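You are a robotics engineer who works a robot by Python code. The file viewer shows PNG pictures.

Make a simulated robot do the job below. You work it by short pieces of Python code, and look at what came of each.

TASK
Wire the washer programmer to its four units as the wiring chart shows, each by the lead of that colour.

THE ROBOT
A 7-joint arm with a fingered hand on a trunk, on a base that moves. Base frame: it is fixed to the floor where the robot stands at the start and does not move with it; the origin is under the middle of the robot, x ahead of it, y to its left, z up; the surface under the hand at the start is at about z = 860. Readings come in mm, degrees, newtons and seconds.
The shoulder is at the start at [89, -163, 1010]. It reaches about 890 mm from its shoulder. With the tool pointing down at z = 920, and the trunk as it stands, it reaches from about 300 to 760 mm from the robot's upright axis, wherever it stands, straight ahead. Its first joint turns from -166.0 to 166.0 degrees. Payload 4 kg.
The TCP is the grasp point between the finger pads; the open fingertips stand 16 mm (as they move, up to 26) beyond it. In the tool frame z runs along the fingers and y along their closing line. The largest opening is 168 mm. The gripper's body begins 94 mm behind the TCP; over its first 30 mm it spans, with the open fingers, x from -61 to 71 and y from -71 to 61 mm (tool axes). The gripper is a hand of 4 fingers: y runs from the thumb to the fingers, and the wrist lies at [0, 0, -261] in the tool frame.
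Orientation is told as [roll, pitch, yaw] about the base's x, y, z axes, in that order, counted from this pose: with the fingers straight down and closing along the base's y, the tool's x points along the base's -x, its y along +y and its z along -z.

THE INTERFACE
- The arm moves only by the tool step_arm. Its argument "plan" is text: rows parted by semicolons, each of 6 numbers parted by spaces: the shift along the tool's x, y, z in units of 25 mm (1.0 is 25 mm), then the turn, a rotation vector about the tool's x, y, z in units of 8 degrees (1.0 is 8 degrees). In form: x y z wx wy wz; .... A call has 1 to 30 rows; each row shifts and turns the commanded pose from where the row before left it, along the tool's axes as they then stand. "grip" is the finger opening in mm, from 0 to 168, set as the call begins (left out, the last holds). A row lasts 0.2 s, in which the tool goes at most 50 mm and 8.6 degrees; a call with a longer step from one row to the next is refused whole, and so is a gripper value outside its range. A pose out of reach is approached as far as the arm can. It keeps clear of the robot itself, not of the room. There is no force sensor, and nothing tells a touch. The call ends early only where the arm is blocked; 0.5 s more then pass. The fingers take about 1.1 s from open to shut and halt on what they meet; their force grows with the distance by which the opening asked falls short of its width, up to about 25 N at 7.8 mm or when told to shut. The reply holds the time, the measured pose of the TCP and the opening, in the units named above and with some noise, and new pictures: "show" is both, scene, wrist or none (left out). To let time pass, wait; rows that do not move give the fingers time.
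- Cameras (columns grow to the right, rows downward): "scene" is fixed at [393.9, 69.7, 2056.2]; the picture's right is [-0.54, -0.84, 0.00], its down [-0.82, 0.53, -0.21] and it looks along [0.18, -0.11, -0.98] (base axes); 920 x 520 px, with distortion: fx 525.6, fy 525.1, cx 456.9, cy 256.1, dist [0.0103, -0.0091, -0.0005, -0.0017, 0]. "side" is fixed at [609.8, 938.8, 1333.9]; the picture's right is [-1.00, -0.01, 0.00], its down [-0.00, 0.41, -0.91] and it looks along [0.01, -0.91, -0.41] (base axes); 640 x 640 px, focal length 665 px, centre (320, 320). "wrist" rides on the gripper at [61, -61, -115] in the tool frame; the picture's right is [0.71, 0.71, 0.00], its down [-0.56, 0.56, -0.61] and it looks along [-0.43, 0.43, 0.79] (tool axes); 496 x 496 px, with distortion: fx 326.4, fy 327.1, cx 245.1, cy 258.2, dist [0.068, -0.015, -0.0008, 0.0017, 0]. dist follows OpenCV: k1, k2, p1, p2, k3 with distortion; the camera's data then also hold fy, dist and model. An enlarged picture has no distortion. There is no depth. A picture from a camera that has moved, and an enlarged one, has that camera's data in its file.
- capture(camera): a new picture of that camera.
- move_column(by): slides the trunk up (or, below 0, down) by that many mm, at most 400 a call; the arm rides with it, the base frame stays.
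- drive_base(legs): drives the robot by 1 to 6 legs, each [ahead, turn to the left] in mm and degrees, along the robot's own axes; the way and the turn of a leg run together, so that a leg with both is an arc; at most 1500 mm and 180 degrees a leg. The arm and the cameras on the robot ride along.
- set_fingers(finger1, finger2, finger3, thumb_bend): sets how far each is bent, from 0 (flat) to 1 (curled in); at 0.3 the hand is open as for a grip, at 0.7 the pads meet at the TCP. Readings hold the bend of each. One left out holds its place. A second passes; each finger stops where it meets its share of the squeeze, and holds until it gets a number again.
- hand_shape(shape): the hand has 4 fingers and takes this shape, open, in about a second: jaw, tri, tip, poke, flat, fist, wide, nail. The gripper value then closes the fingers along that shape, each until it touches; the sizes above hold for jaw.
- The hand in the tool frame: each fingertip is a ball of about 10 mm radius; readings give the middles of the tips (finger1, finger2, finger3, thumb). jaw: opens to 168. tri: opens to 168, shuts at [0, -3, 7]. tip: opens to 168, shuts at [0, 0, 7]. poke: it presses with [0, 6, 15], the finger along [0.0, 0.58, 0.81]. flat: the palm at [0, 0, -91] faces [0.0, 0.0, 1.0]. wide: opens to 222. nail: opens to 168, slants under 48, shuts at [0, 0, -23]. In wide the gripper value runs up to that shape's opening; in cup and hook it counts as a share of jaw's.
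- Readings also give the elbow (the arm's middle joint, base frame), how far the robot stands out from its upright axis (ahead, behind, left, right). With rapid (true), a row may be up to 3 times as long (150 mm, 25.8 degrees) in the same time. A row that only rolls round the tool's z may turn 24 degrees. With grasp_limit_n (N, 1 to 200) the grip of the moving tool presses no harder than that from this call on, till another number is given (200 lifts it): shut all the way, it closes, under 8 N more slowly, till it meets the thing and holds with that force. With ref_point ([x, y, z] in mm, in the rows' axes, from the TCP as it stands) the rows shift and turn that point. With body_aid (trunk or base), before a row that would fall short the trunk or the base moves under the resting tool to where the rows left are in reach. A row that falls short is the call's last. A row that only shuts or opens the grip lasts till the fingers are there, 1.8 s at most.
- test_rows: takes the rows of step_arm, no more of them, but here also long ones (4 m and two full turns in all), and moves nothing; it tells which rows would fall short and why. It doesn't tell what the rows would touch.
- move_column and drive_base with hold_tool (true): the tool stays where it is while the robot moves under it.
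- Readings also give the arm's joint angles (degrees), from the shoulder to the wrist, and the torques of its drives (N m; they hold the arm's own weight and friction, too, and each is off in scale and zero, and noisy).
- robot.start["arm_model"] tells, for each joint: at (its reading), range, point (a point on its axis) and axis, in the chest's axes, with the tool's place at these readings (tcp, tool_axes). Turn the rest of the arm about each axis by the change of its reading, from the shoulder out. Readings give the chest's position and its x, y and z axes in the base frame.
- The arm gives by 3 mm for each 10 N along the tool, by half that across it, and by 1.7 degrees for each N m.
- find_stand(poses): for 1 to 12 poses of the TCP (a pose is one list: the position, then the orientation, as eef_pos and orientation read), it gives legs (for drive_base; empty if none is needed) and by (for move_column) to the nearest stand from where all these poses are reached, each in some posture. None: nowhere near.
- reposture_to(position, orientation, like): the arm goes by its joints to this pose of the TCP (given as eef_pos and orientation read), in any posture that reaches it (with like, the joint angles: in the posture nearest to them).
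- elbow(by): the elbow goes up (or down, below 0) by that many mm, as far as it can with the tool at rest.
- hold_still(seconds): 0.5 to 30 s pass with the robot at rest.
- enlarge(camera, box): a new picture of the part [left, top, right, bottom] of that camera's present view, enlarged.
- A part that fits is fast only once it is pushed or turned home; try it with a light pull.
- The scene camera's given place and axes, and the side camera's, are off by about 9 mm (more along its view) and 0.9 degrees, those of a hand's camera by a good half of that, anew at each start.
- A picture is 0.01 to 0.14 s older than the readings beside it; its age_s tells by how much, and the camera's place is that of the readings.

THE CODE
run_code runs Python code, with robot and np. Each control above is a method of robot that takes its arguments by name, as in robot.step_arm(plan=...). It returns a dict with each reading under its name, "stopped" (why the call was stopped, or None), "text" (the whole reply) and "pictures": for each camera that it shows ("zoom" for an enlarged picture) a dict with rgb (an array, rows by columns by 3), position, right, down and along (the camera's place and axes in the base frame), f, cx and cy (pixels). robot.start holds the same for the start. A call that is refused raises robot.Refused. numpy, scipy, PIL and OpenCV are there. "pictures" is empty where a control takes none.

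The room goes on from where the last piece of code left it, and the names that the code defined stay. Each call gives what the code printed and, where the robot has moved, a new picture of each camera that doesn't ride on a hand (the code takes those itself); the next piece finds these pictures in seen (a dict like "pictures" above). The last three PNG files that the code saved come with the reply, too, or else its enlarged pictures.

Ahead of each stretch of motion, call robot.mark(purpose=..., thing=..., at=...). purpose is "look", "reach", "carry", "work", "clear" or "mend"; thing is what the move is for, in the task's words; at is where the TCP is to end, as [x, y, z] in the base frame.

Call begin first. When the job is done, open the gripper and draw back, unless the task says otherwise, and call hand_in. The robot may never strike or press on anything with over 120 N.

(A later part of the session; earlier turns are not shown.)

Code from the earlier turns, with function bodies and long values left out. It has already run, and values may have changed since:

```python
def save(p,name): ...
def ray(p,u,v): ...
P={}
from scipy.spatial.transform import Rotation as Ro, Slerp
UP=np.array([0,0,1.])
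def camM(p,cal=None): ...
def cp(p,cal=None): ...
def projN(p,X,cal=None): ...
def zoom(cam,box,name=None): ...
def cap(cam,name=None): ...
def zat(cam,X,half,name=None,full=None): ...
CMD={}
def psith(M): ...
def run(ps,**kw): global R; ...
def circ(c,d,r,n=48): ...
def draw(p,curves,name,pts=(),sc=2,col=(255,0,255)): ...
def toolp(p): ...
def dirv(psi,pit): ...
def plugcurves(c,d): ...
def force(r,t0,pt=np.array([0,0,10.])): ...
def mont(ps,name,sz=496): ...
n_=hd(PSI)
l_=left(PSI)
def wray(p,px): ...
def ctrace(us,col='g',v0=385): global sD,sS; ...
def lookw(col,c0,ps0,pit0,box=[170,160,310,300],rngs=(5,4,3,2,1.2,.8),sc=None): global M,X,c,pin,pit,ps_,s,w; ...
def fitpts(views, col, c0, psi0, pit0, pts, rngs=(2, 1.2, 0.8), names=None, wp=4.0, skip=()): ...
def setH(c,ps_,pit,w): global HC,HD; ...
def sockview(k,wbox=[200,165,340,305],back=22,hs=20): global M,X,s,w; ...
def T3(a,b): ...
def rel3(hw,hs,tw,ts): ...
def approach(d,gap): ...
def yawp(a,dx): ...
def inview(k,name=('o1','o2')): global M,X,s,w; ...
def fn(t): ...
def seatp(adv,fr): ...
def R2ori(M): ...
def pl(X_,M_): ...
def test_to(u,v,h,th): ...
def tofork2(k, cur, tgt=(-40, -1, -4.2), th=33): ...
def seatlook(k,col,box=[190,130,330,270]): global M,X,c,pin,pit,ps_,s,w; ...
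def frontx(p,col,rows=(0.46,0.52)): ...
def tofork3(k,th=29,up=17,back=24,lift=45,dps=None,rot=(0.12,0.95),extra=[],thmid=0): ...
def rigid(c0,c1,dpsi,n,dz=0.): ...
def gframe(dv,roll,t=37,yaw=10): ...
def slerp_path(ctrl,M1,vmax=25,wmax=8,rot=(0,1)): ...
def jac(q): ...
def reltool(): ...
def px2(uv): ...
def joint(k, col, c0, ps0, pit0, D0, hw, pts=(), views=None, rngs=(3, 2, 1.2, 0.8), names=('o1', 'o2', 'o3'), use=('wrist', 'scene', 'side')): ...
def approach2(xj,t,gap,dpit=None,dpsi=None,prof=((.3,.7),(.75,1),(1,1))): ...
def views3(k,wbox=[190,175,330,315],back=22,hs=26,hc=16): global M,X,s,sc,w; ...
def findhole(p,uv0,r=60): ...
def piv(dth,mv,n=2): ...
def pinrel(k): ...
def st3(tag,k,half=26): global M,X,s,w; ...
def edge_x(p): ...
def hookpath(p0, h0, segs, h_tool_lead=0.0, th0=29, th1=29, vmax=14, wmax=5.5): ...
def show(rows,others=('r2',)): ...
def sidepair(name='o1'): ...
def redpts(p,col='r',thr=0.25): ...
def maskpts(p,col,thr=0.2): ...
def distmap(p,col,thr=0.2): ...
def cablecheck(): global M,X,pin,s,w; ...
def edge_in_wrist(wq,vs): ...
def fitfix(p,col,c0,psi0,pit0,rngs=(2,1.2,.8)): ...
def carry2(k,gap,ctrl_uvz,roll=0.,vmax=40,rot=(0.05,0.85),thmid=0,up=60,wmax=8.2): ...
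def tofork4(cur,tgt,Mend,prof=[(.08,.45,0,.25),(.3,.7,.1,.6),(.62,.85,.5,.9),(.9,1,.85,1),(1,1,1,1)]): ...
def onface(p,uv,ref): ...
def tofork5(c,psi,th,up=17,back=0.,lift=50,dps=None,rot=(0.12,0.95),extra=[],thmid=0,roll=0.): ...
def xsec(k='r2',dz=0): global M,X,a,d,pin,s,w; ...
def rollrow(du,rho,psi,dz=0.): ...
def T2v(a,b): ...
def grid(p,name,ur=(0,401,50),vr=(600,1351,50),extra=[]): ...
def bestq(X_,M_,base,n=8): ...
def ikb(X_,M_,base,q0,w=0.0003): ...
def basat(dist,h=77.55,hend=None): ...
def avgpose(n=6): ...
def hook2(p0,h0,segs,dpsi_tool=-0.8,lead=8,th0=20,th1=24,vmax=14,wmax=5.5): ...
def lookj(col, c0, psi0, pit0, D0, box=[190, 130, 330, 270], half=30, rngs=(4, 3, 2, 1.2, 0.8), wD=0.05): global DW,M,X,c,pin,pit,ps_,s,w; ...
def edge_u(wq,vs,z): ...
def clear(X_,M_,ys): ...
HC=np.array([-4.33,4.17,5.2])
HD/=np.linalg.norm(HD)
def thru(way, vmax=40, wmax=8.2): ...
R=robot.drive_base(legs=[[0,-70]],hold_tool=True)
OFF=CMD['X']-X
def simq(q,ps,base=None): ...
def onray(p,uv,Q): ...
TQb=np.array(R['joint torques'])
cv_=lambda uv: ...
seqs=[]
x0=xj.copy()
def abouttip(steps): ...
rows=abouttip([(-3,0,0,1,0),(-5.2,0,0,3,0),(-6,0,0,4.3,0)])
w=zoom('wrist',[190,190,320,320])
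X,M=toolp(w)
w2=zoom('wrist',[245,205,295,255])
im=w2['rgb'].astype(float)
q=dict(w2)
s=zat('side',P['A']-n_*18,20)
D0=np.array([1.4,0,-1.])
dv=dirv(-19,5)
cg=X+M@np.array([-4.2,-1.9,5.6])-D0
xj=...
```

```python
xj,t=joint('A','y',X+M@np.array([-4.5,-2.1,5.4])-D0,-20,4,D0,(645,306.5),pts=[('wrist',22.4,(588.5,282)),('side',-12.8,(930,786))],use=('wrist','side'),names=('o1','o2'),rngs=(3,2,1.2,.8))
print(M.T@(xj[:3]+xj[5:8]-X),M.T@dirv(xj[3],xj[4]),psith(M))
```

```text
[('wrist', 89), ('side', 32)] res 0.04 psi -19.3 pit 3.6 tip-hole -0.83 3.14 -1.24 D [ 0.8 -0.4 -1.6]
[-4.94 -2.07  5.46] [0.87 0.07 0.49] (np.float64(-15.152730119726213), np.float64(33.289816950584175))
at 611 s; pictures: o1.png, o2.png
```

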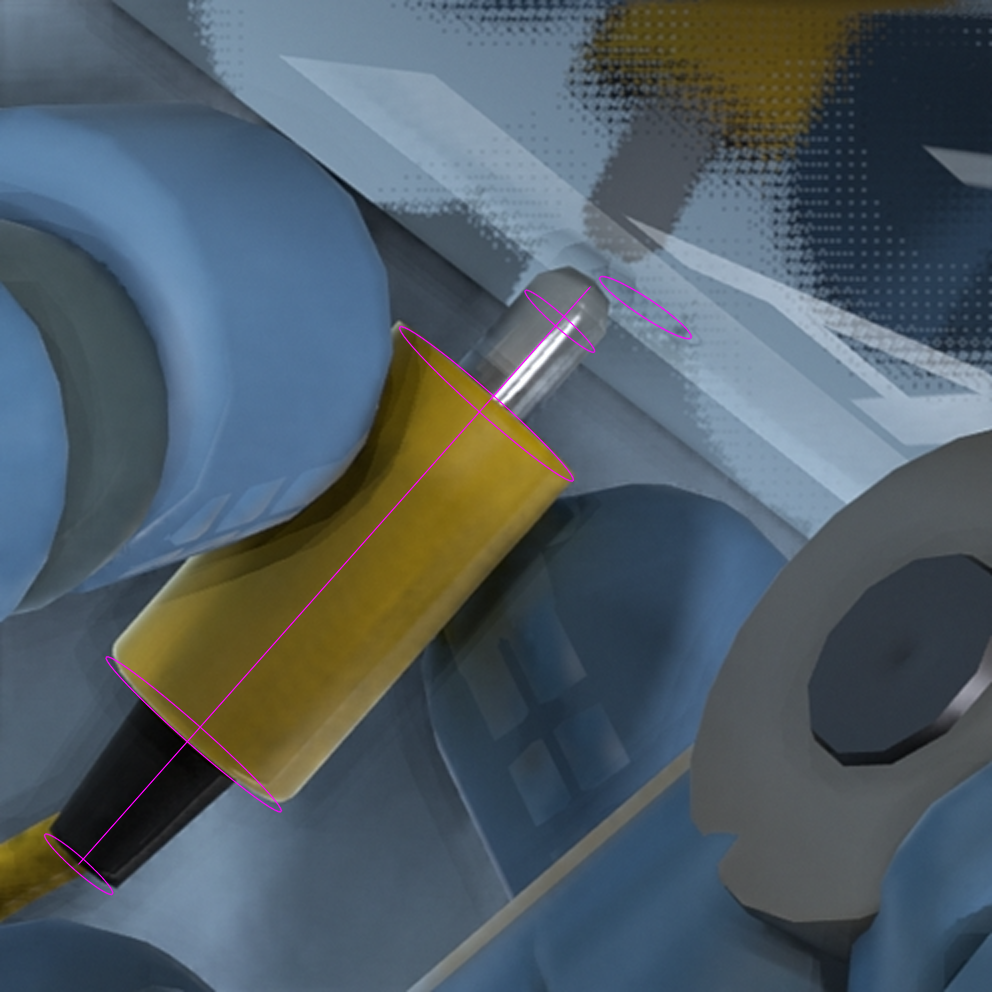

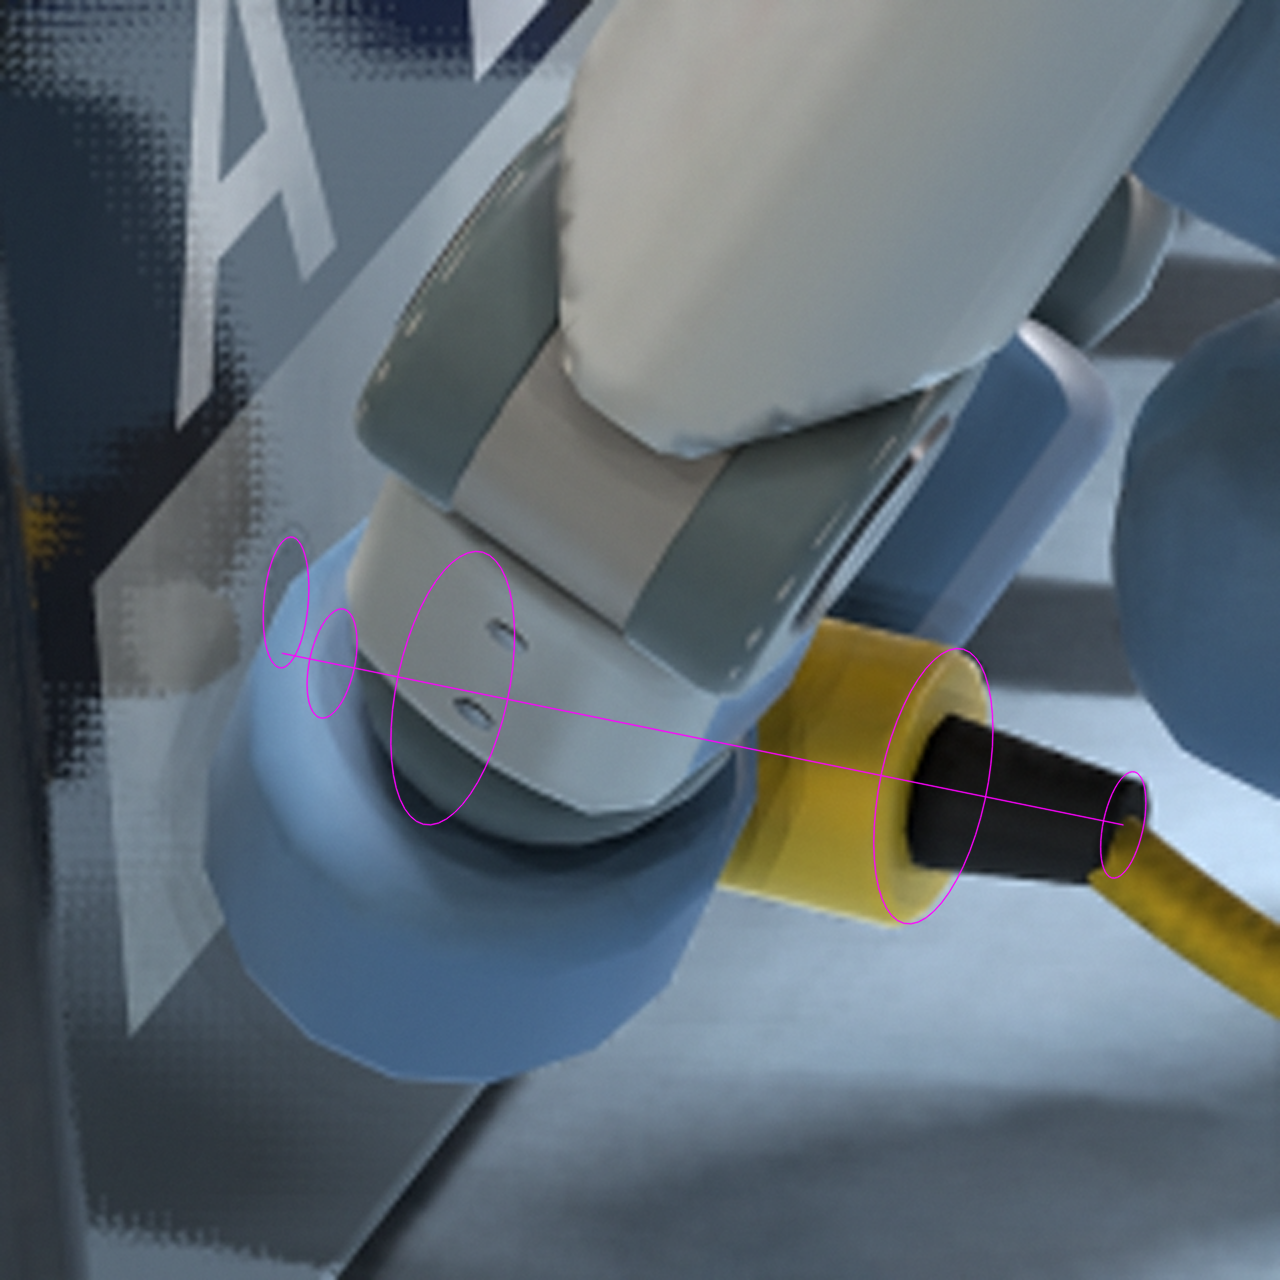

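```python
x0=xj.copy(); setH(xj[:3]+xj[5:8],xj[3],xj[4],w)
run(abouttip([(-.7,-1.3,.5,.4,2),(-.6,-3.1,1.24,.8,4.3)])); print(force(R,TQb),R['fingertips'][1::2])
def closeup(k,D,box2=[245,205,295,255]):
    global w,w2,s,X,M
    w=zoom('wrist',[190,190,320,320]); X,M=toolp(w); s=zat('side',P[k]-n_*18,20)
    w2=zoom('wrist',box2); im=w2['rgb'].astype(float); q=dict(w2); q['rgb']=np.clip((im-im.mean())*2.2+128,0,255).astype('uint8')
    draw(q,plugcurves(X+M@HC,M@HD),'o1'); draw(s,plugcurves(X+M@HC-D,M@HD)+[circ(P[k],n_,3.2)],'o2')
def w2w(uv): return tuple((projN(w,camM(w2)[1]+ray(cp(w2),*px2(uv))[1]*140)[0]+.5)*2-.5)
closeup('A',x0[5:8])
```

```text
HC [-4.94 -2.07  5.46] HD [0.87 0.07 0.49] yaw rel -4.1 tilt rel 29.7
t 611.6 pos [741.6, -2.3, 908.2] err [-1.0, 1.32, -1.07] [0.19, -0.16, 0.05] q [84.9, -67.9, 37.0, 92.0, 1.4, 16.6, 91.8] stopped None
[-1.   0.8  0.9] [[-0.3, 18.2, 10.1], [0.2, -9.7, 5.0]]
at 612 s; pictures: scene, side, o1.png, o2.png
```

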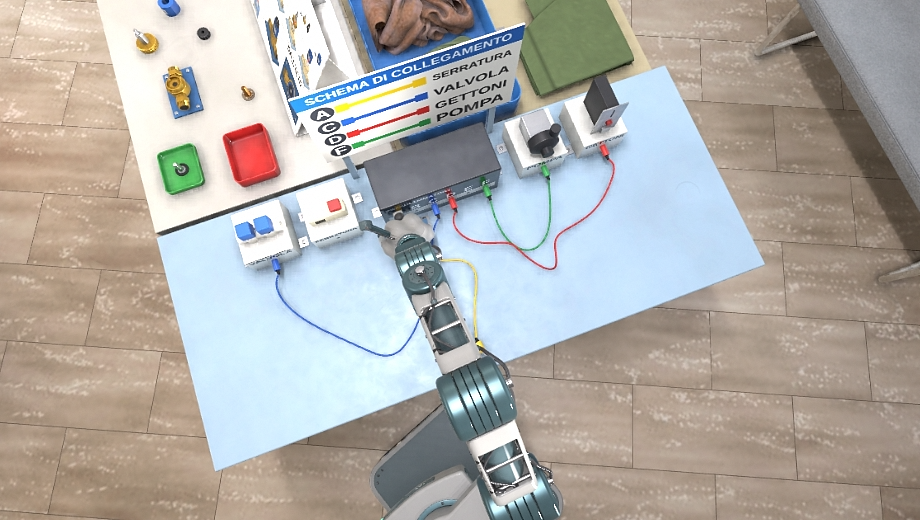

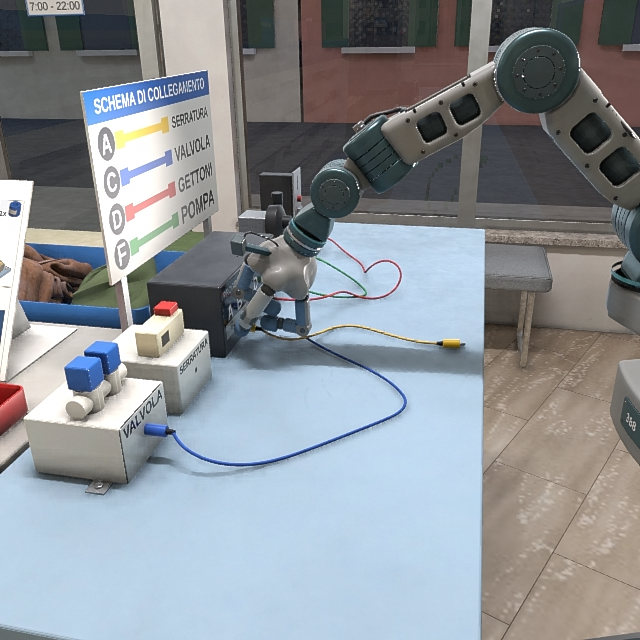

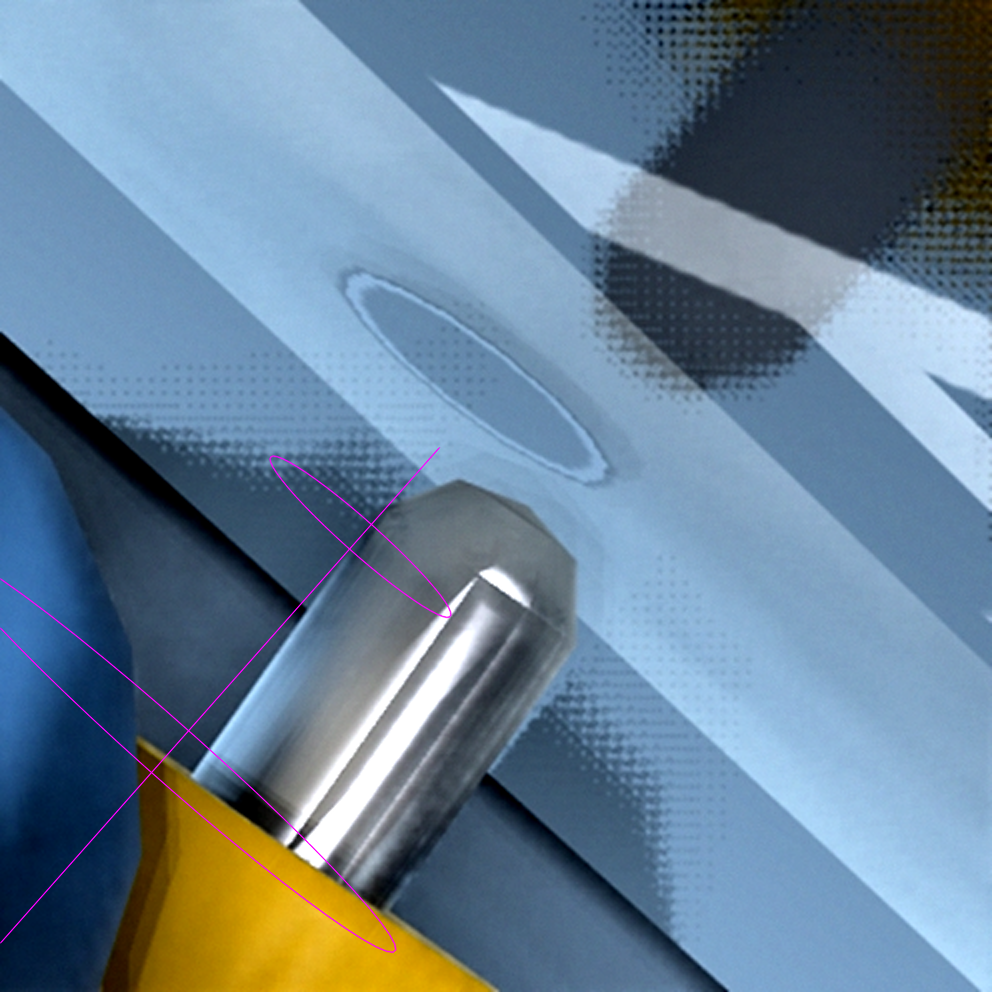

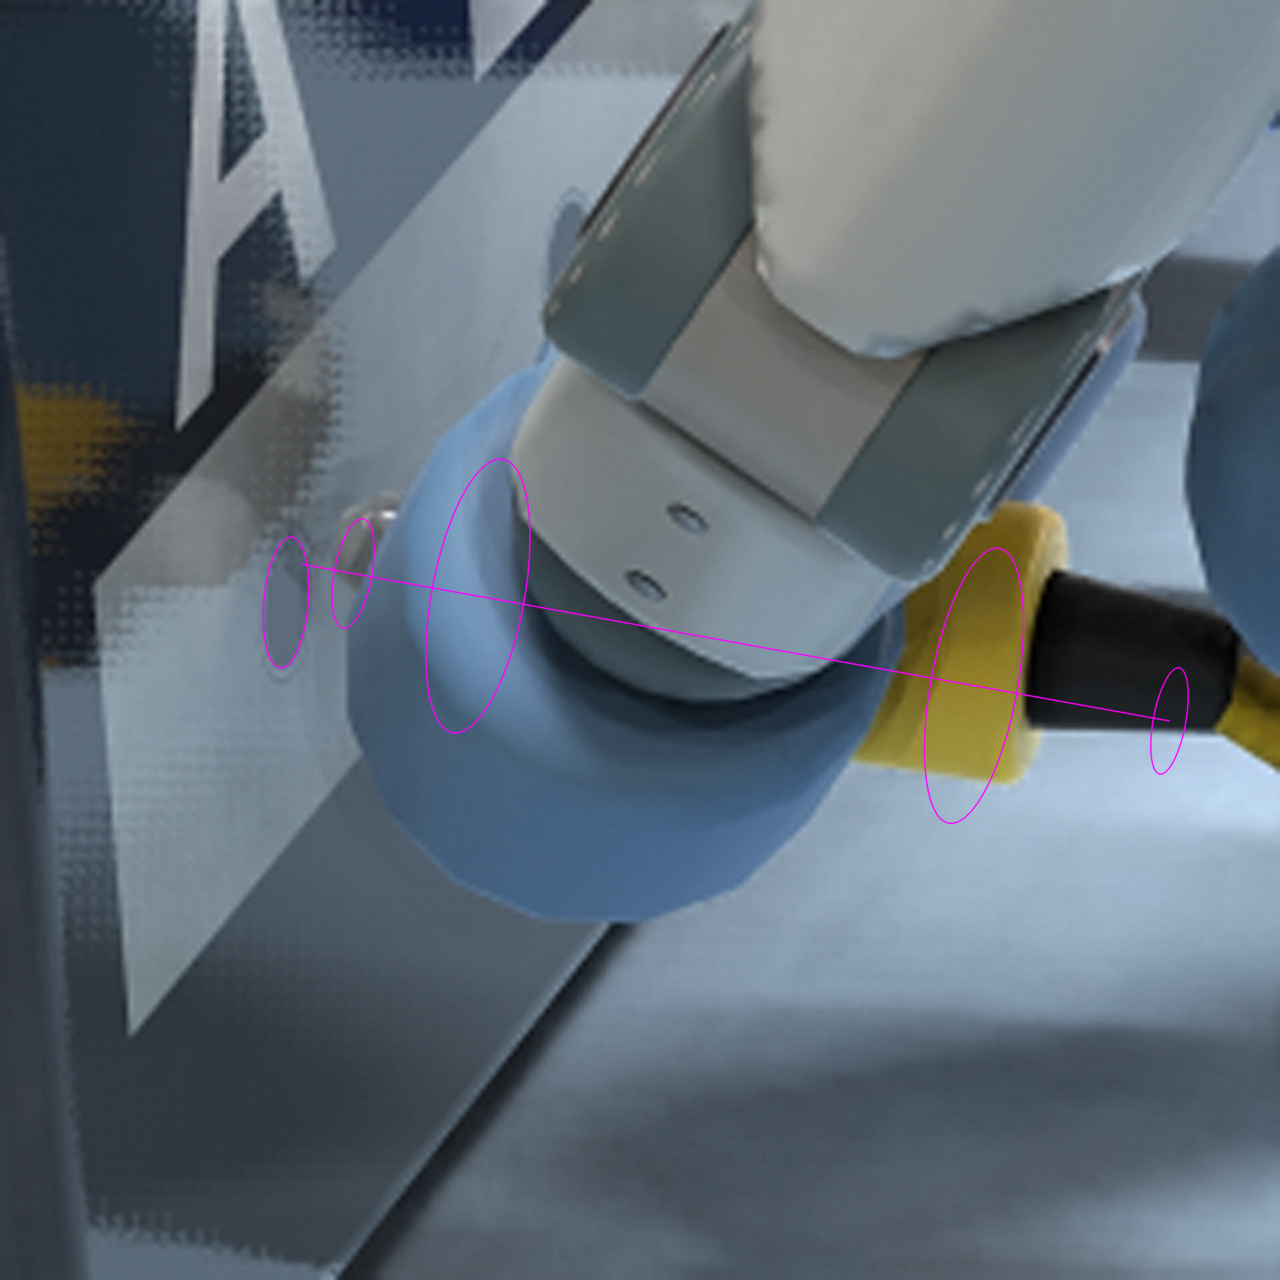

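```python
D0=x0[5:8]; HDg=np.array([.87,-.07,.49]); d=M@HDg
xj,t=joint('A','y',X+M@np.array([-4.6,3.7,5.2])-D0,np.degrees(np.arctan2(d[1],d[0])),np.degrees(np.arcsin(d[2])),D0,w2w((476,377)),pts=[('wrist',22.4,w2w((523,512))),('side',22.4,(341,546)),('side',-12.8,(1037,645))],use=('wrist','side'),names=('o1','o2'),rngs=(3,2,1.2,.8))
print(M.T@(xj[:3]+xj[5:8]-X),M.T@dirv(xj[3],xj[4]),psith(M))
rel3(w2w((476,377)),(286,602),w2w((523,512)),(341,546))
```

```text
[('wrist', 80), ('side', 22)] res 0.04 psi -7.5 pit 6.0 tip-hole -2.23 -2.29 2.06 D [ 1.8  0.2 -1. ]
[-5.31  3.83  6.07] [ 0.88 -0.06  0.47] (np.float64(-10.845393637824088), np.float64(34.29191033960364))
tip-hole along -2.19 left -1.92 up 2.30 [0.86 0.97] [763.71  -4.98 903.61]
at 612 s; pictures: o1.png, o2.png
```

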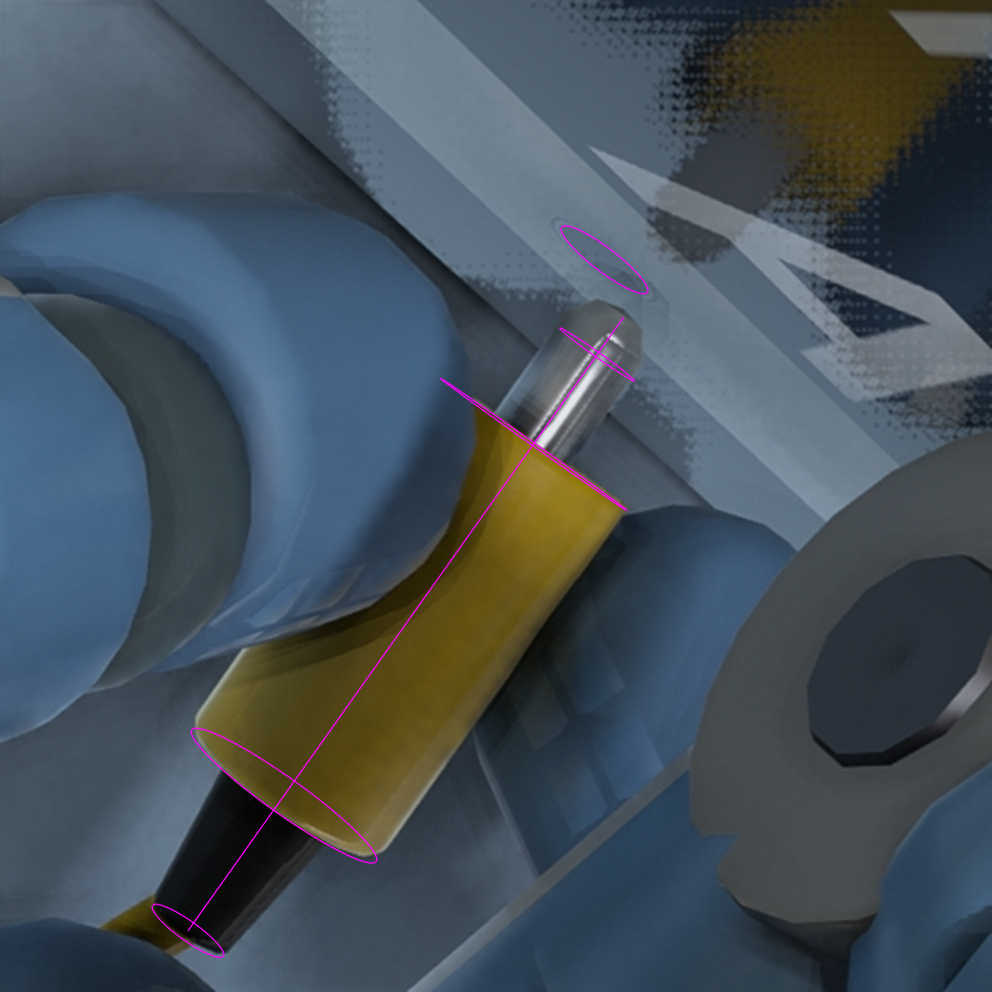

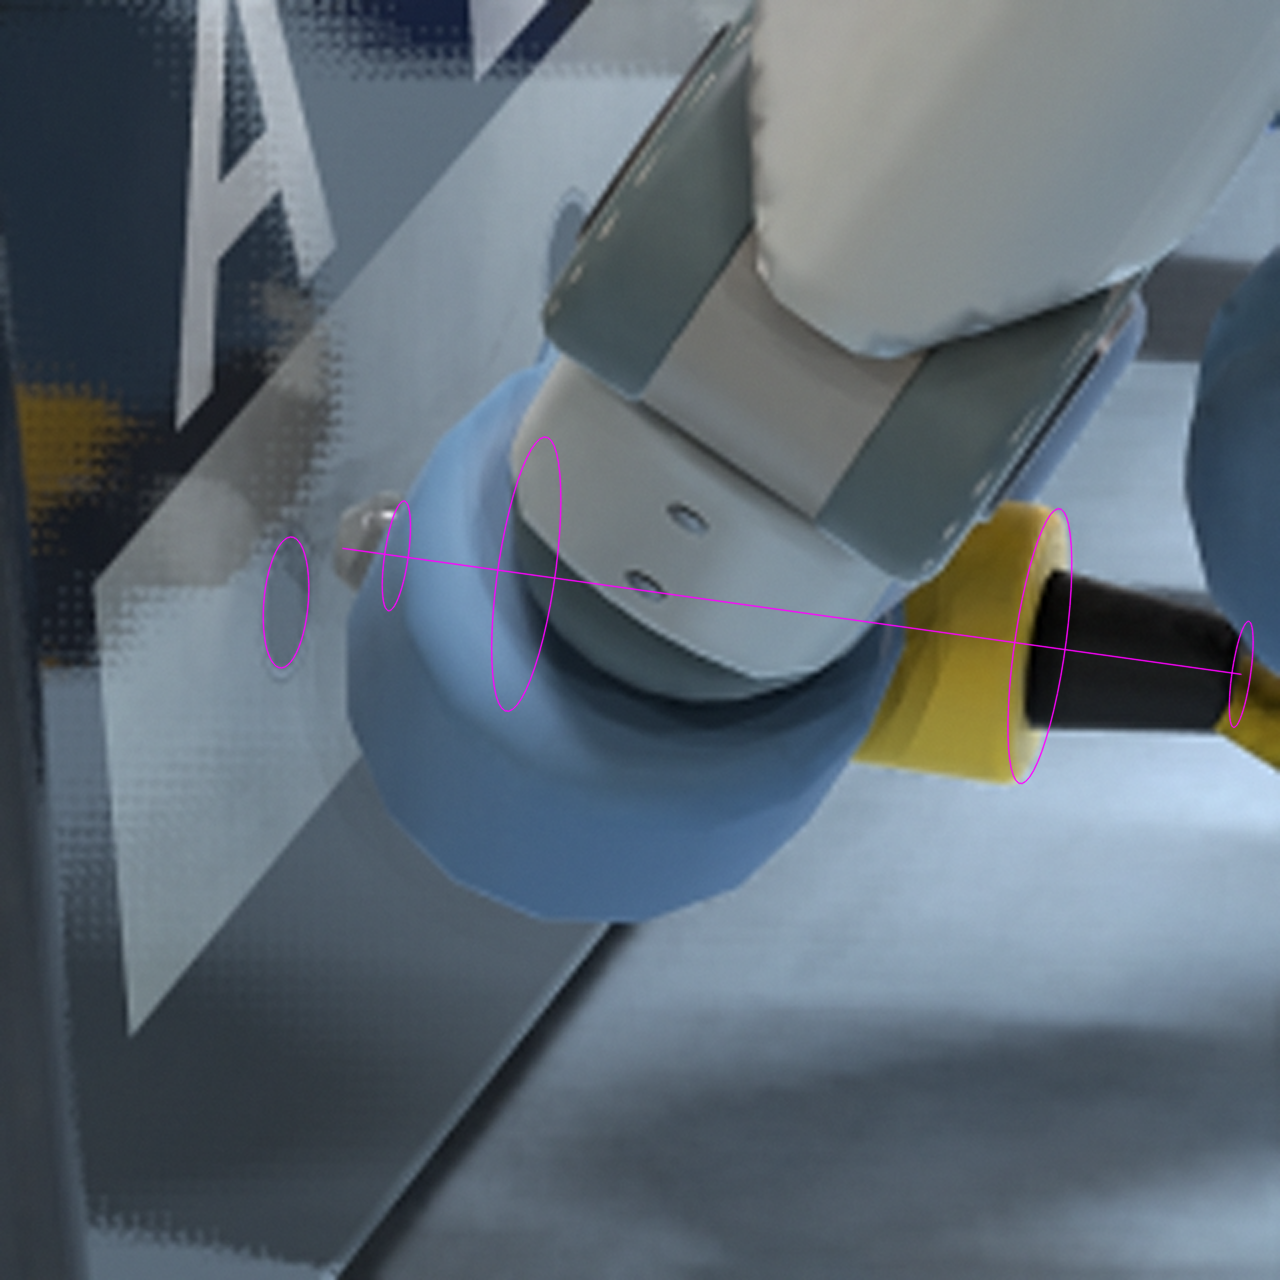

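```python
x0=xj.copy(); setH(xj[:3]+xj[5:8],xj[3],xj[4],w)
run(abouttip([(0.2,1.2,-1.3,0,-1),(0.7,2.0,-2.15,0,-2)])); print(force(R,TQb),R['fingertips'][1::2])
closeup('A',x0[5:8])
```

```text
HC [-5.31  3.83  6.07] HD [ 0.88 -0.06  0.47] yaw rel 3.4 tilt rel 28.3
t 612.8 pos [743.4, 1.9, 906.2] err [-0.55, 3.03, -0.92] [0.26, -0.19, -0.1] q [84.0, -68.1, 37.3, 92.2, 3.3, 16.2, 94.0] stopped None
[-0.6  0.1  0.5] [[-0.3, 18.2, 10.1], [0.2, -9.7, 5.0]]
at 613 s; pictures: scene, side, o1.png, o2.png
```

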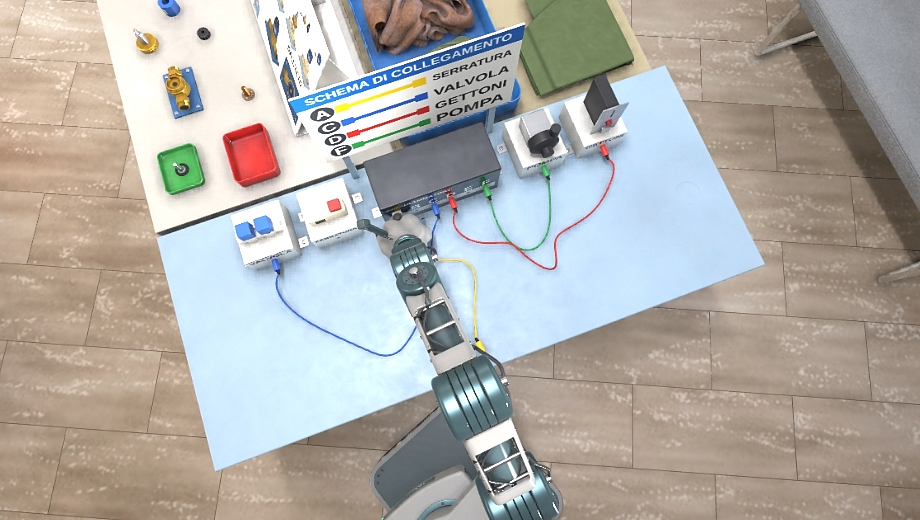

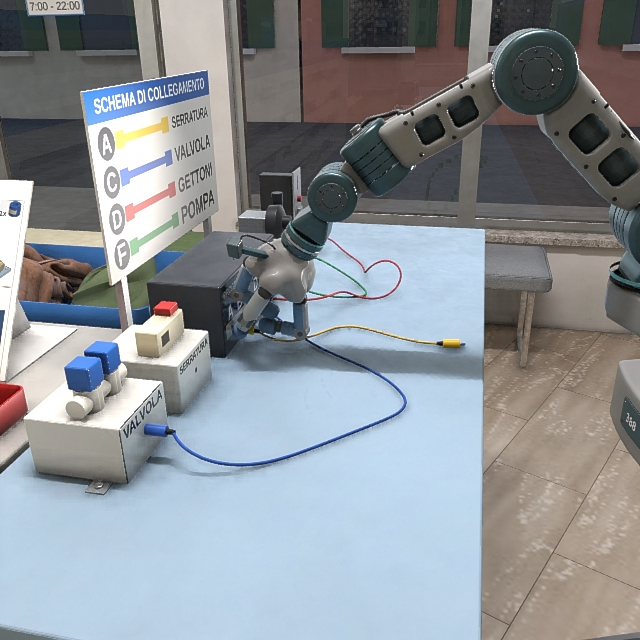

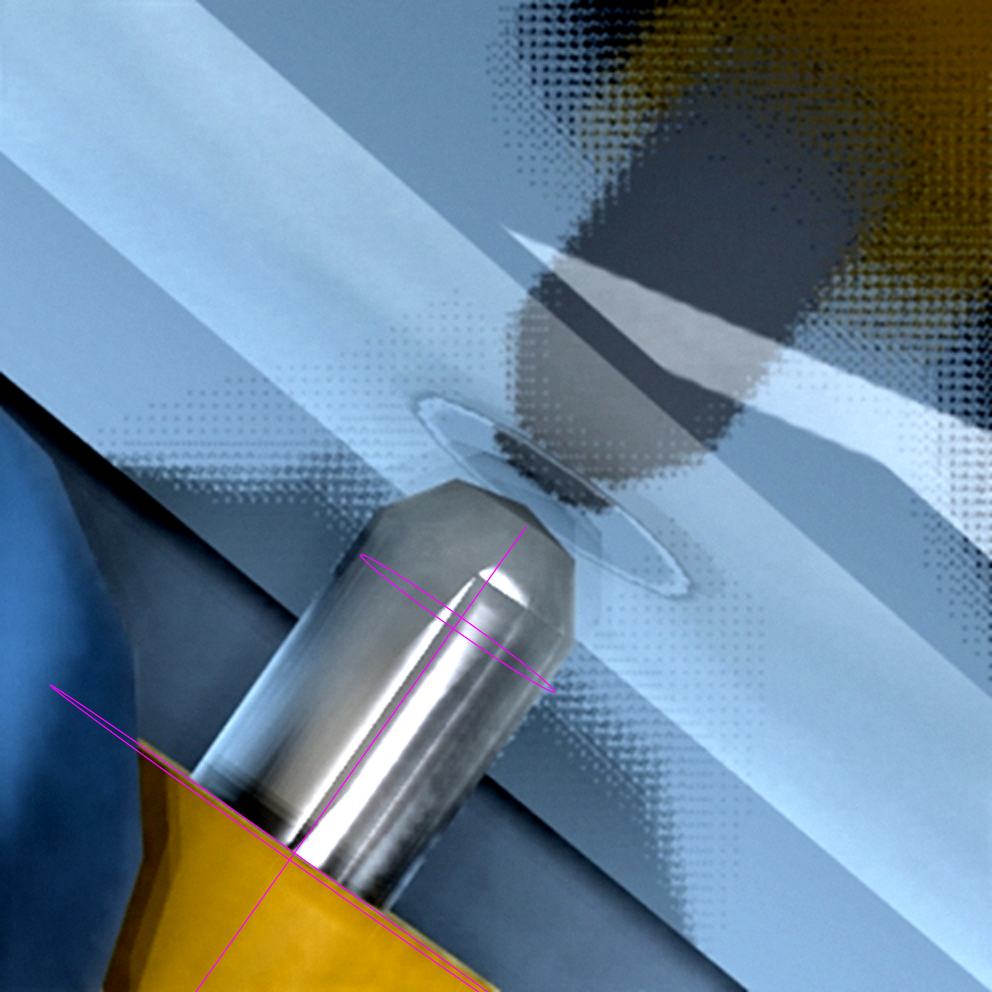

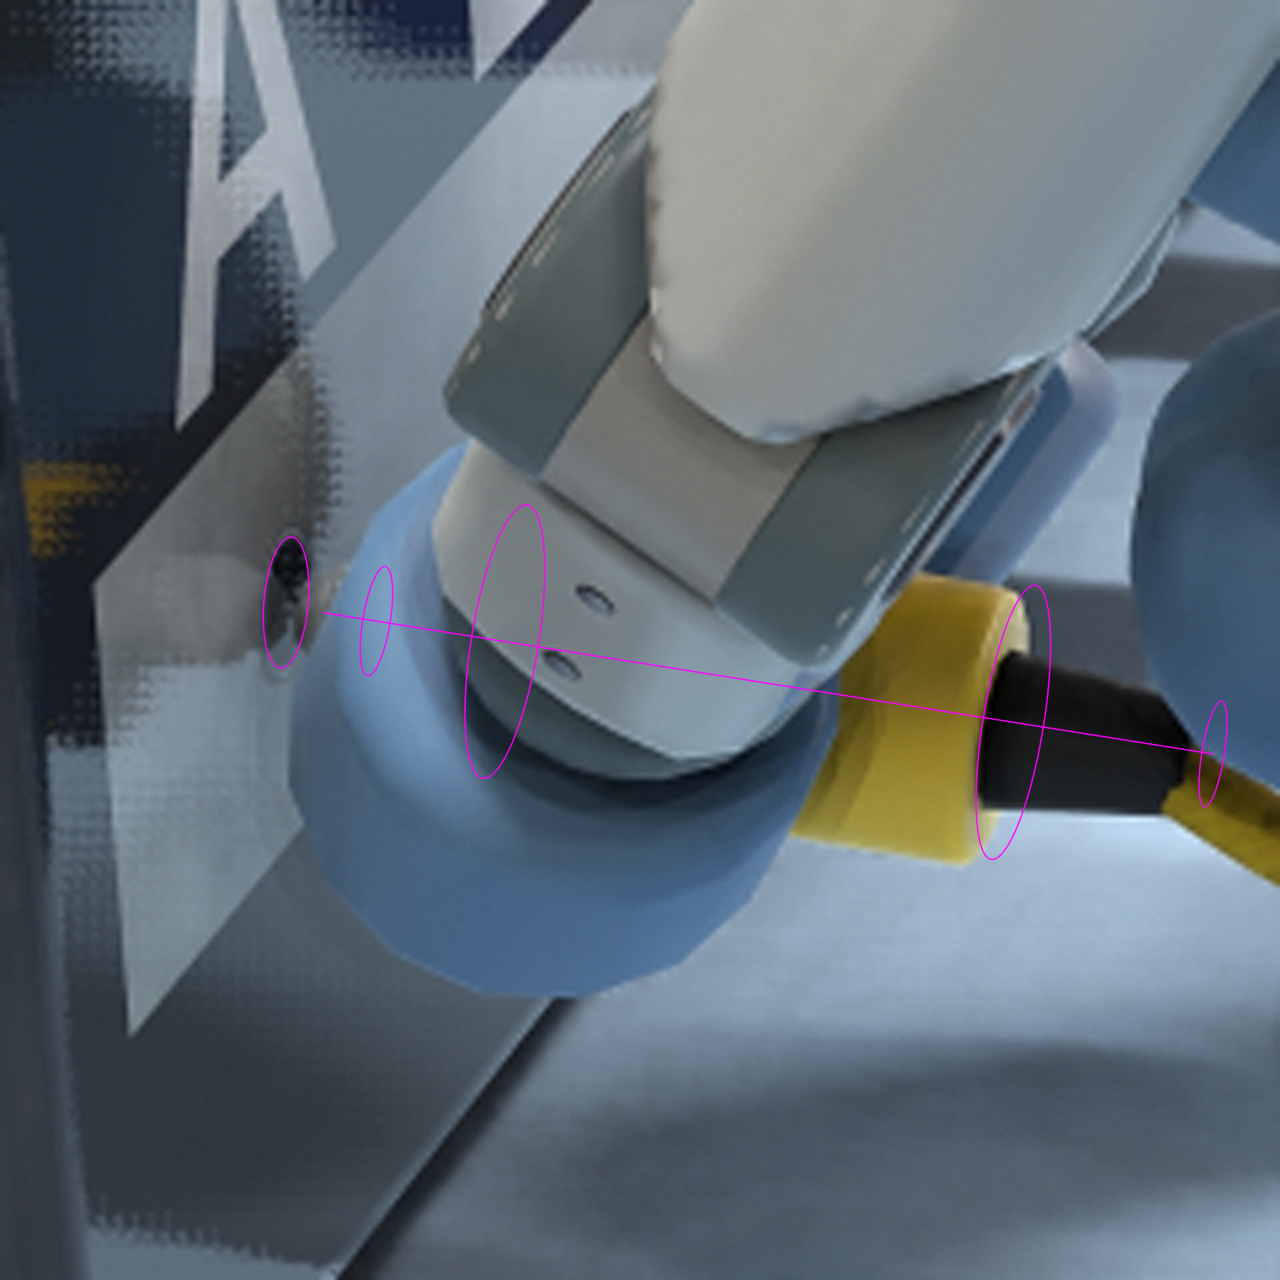

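```python
robot.mark(purpose='work',thing='plug the yellow lead into socket A',at=(CMD['X']-OFF+n_*5).round().tolist())
TQb=np.array(R['joint torques']); seq=[];seqs=[]; st3('before','A',20)
X0=CMD['X'].copy()
run([(X0+n_*a_+l_*b_+UP*c_,CMD['M']) for a_,b_,c_ in [(1.0,-.35,.2),(2.6,-.4,.3),(4.2,-.4,.4),(5.3,-.4,.4)]])
st3('in','A',20); mont(seqs[-2:],'o2',800)
w2=zoom('wrist',[235,200,305,270]); X,M=toolp(w2); draw(w2,plugcurves(X+M@HC,M@HD),'o1')
```

```text
before 612.8 pinch rel socket (wrist frame) -16.7 2.3 -1.9 [-0.3, 18.2, 10.1] [0.2, -9.7, 5.0] [0. 0. 0.]
t 613.9 pos [747.2, -0.2, 905.5] err [-1.84, 2.46, -2.02] [0.21, -0.07, -0.15] q [83.3, -67.2, 37.9, 91.2, 3.1, 16.9, 93.8] stopped None
in 613.9 pinch rel socket (wrist frame) -12.7 2.0 -1.2 [-0.3, 18.2, 10.1] [0.2, -9.7, 5.0] [-5.5  0.4  1.2]
at 614 s; pictures: scene, side, o2.png, o1.png
```

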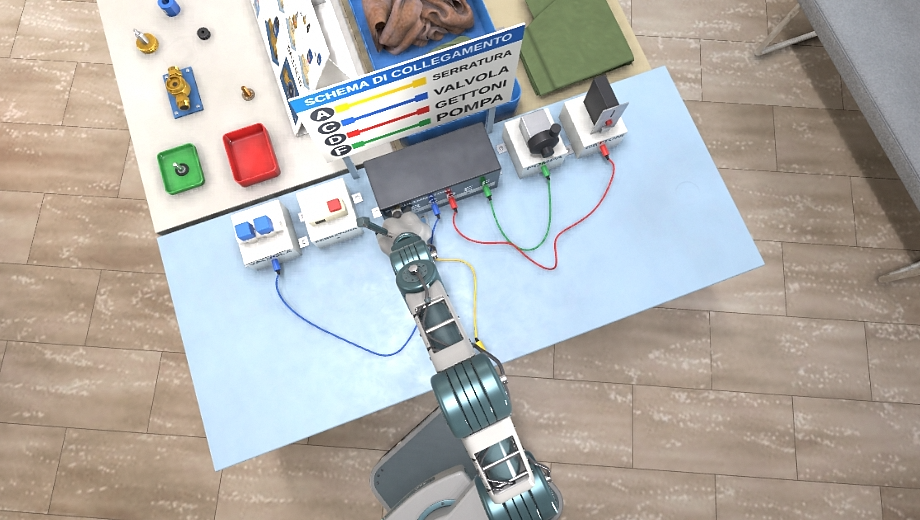

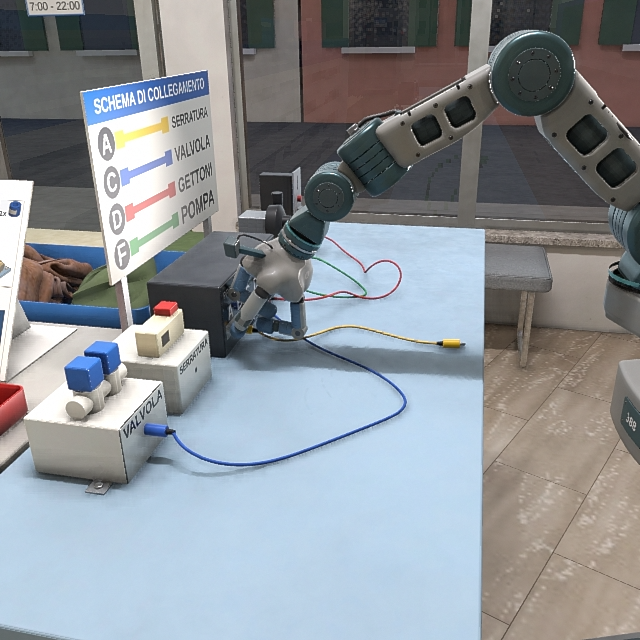

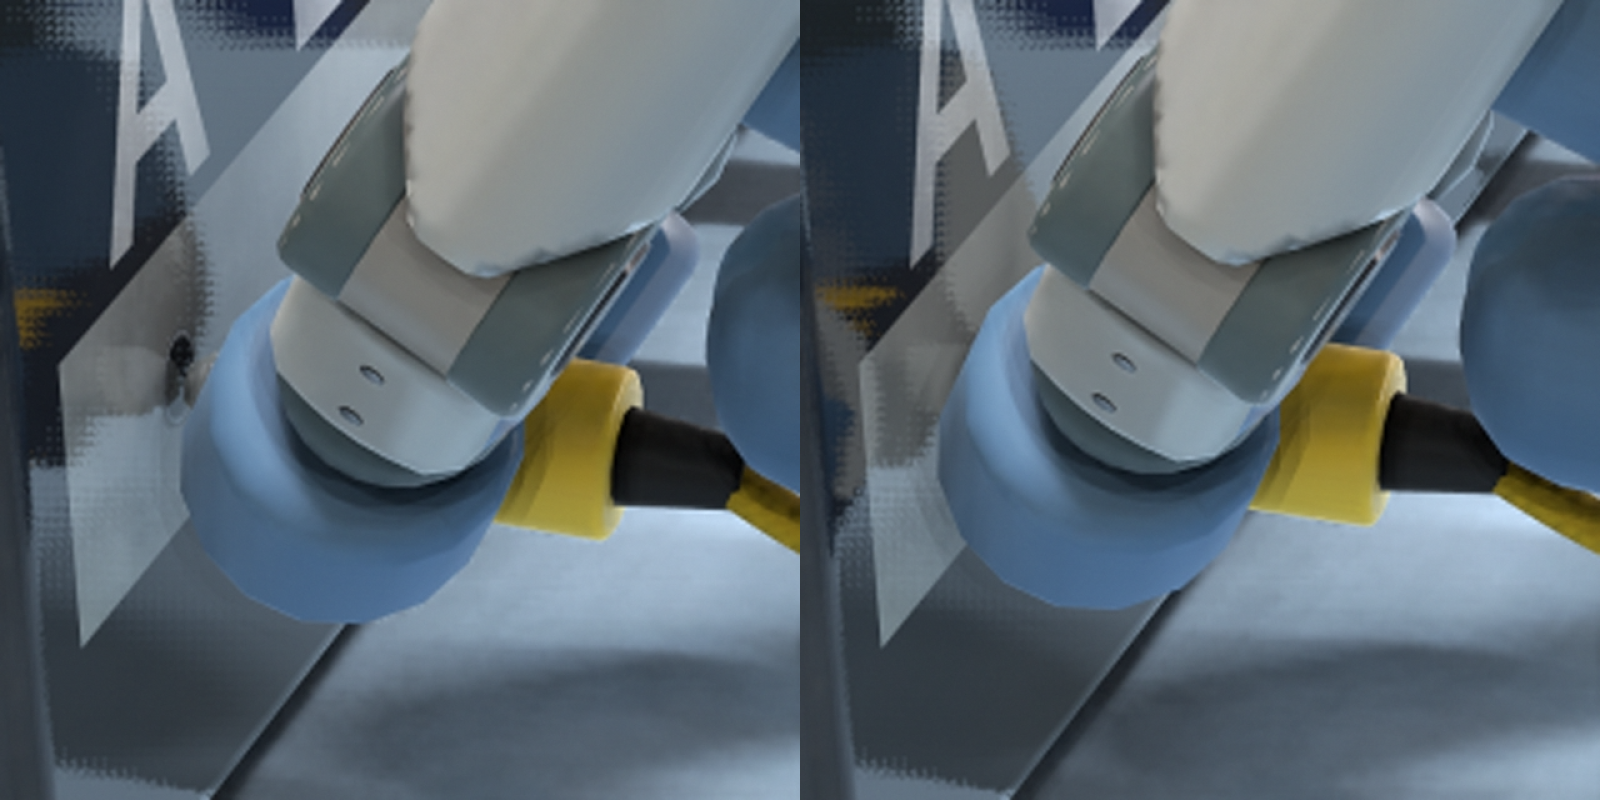

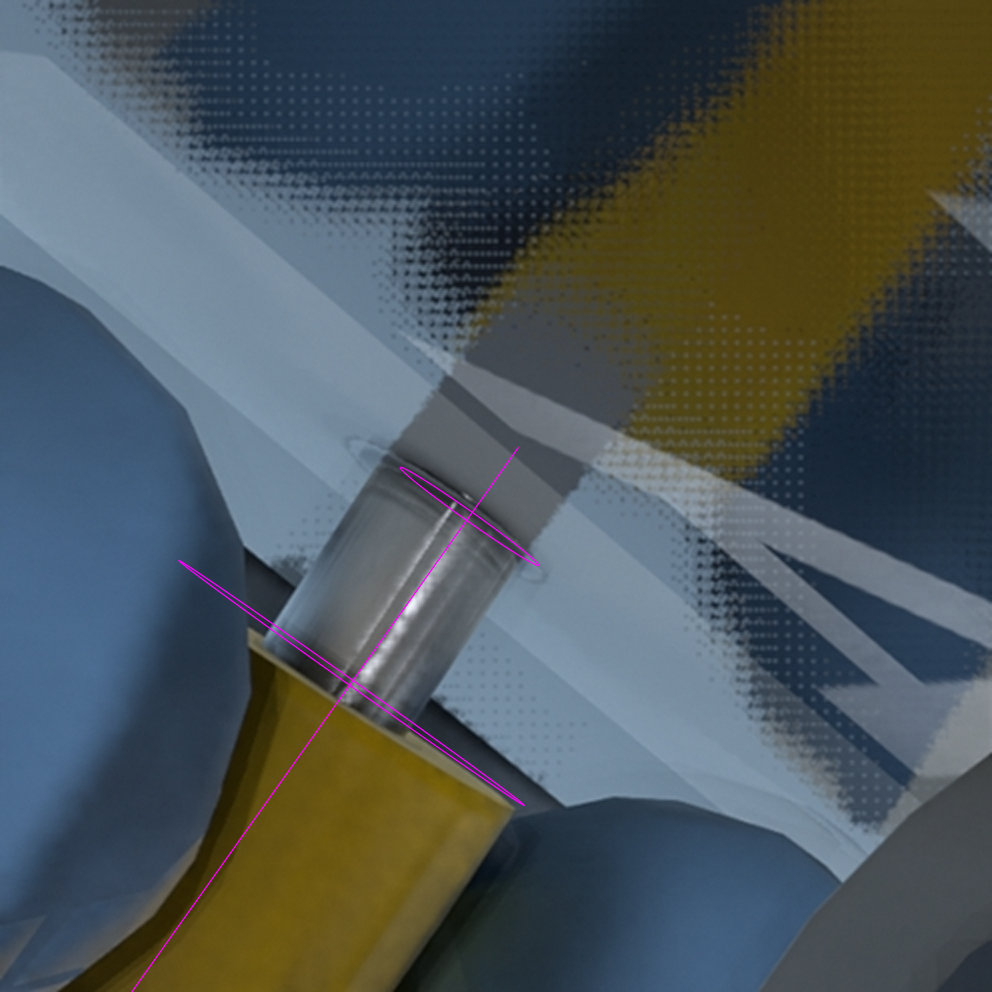

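```python
X0=CMD['X'].copy()
run([(X0+n_*a_+l_*b_+UP*c_,CMD['M']) for a_,b_,c_ in [(1.3,0,.3),(2.5,0.1,.5)]])
st3('in2','A',20); mont(seqs[-2:],'o2',800)
w2=zoom('wrist',[235,200,305,270]); X,M=toolp(w2); draw(w2,plugcurves(X+M@HC,M@HD),'o1'); save(zat('side',P['A']+UP*30,60),'o3.png')
```

```text
t 614.8 pos [748.7, -0.0, 908.4] err [-2.8, 3.1, 0.38] [0.18, -0.17, -0.15] q [85.6, -69.9, 39.4, 88.6, 3.4, 17.9, 94.0] stopped None
in2 614.8 pinch rel socket (wrist frame) -10.2 0.1 -0.6 [-0.3, 18.2, 10.1] [0.2, -9.7, 5.0] [-7.  -0.6  1.5]
at 615 s; pictures: scene, side, o2.png, o1.png, o3.png
```

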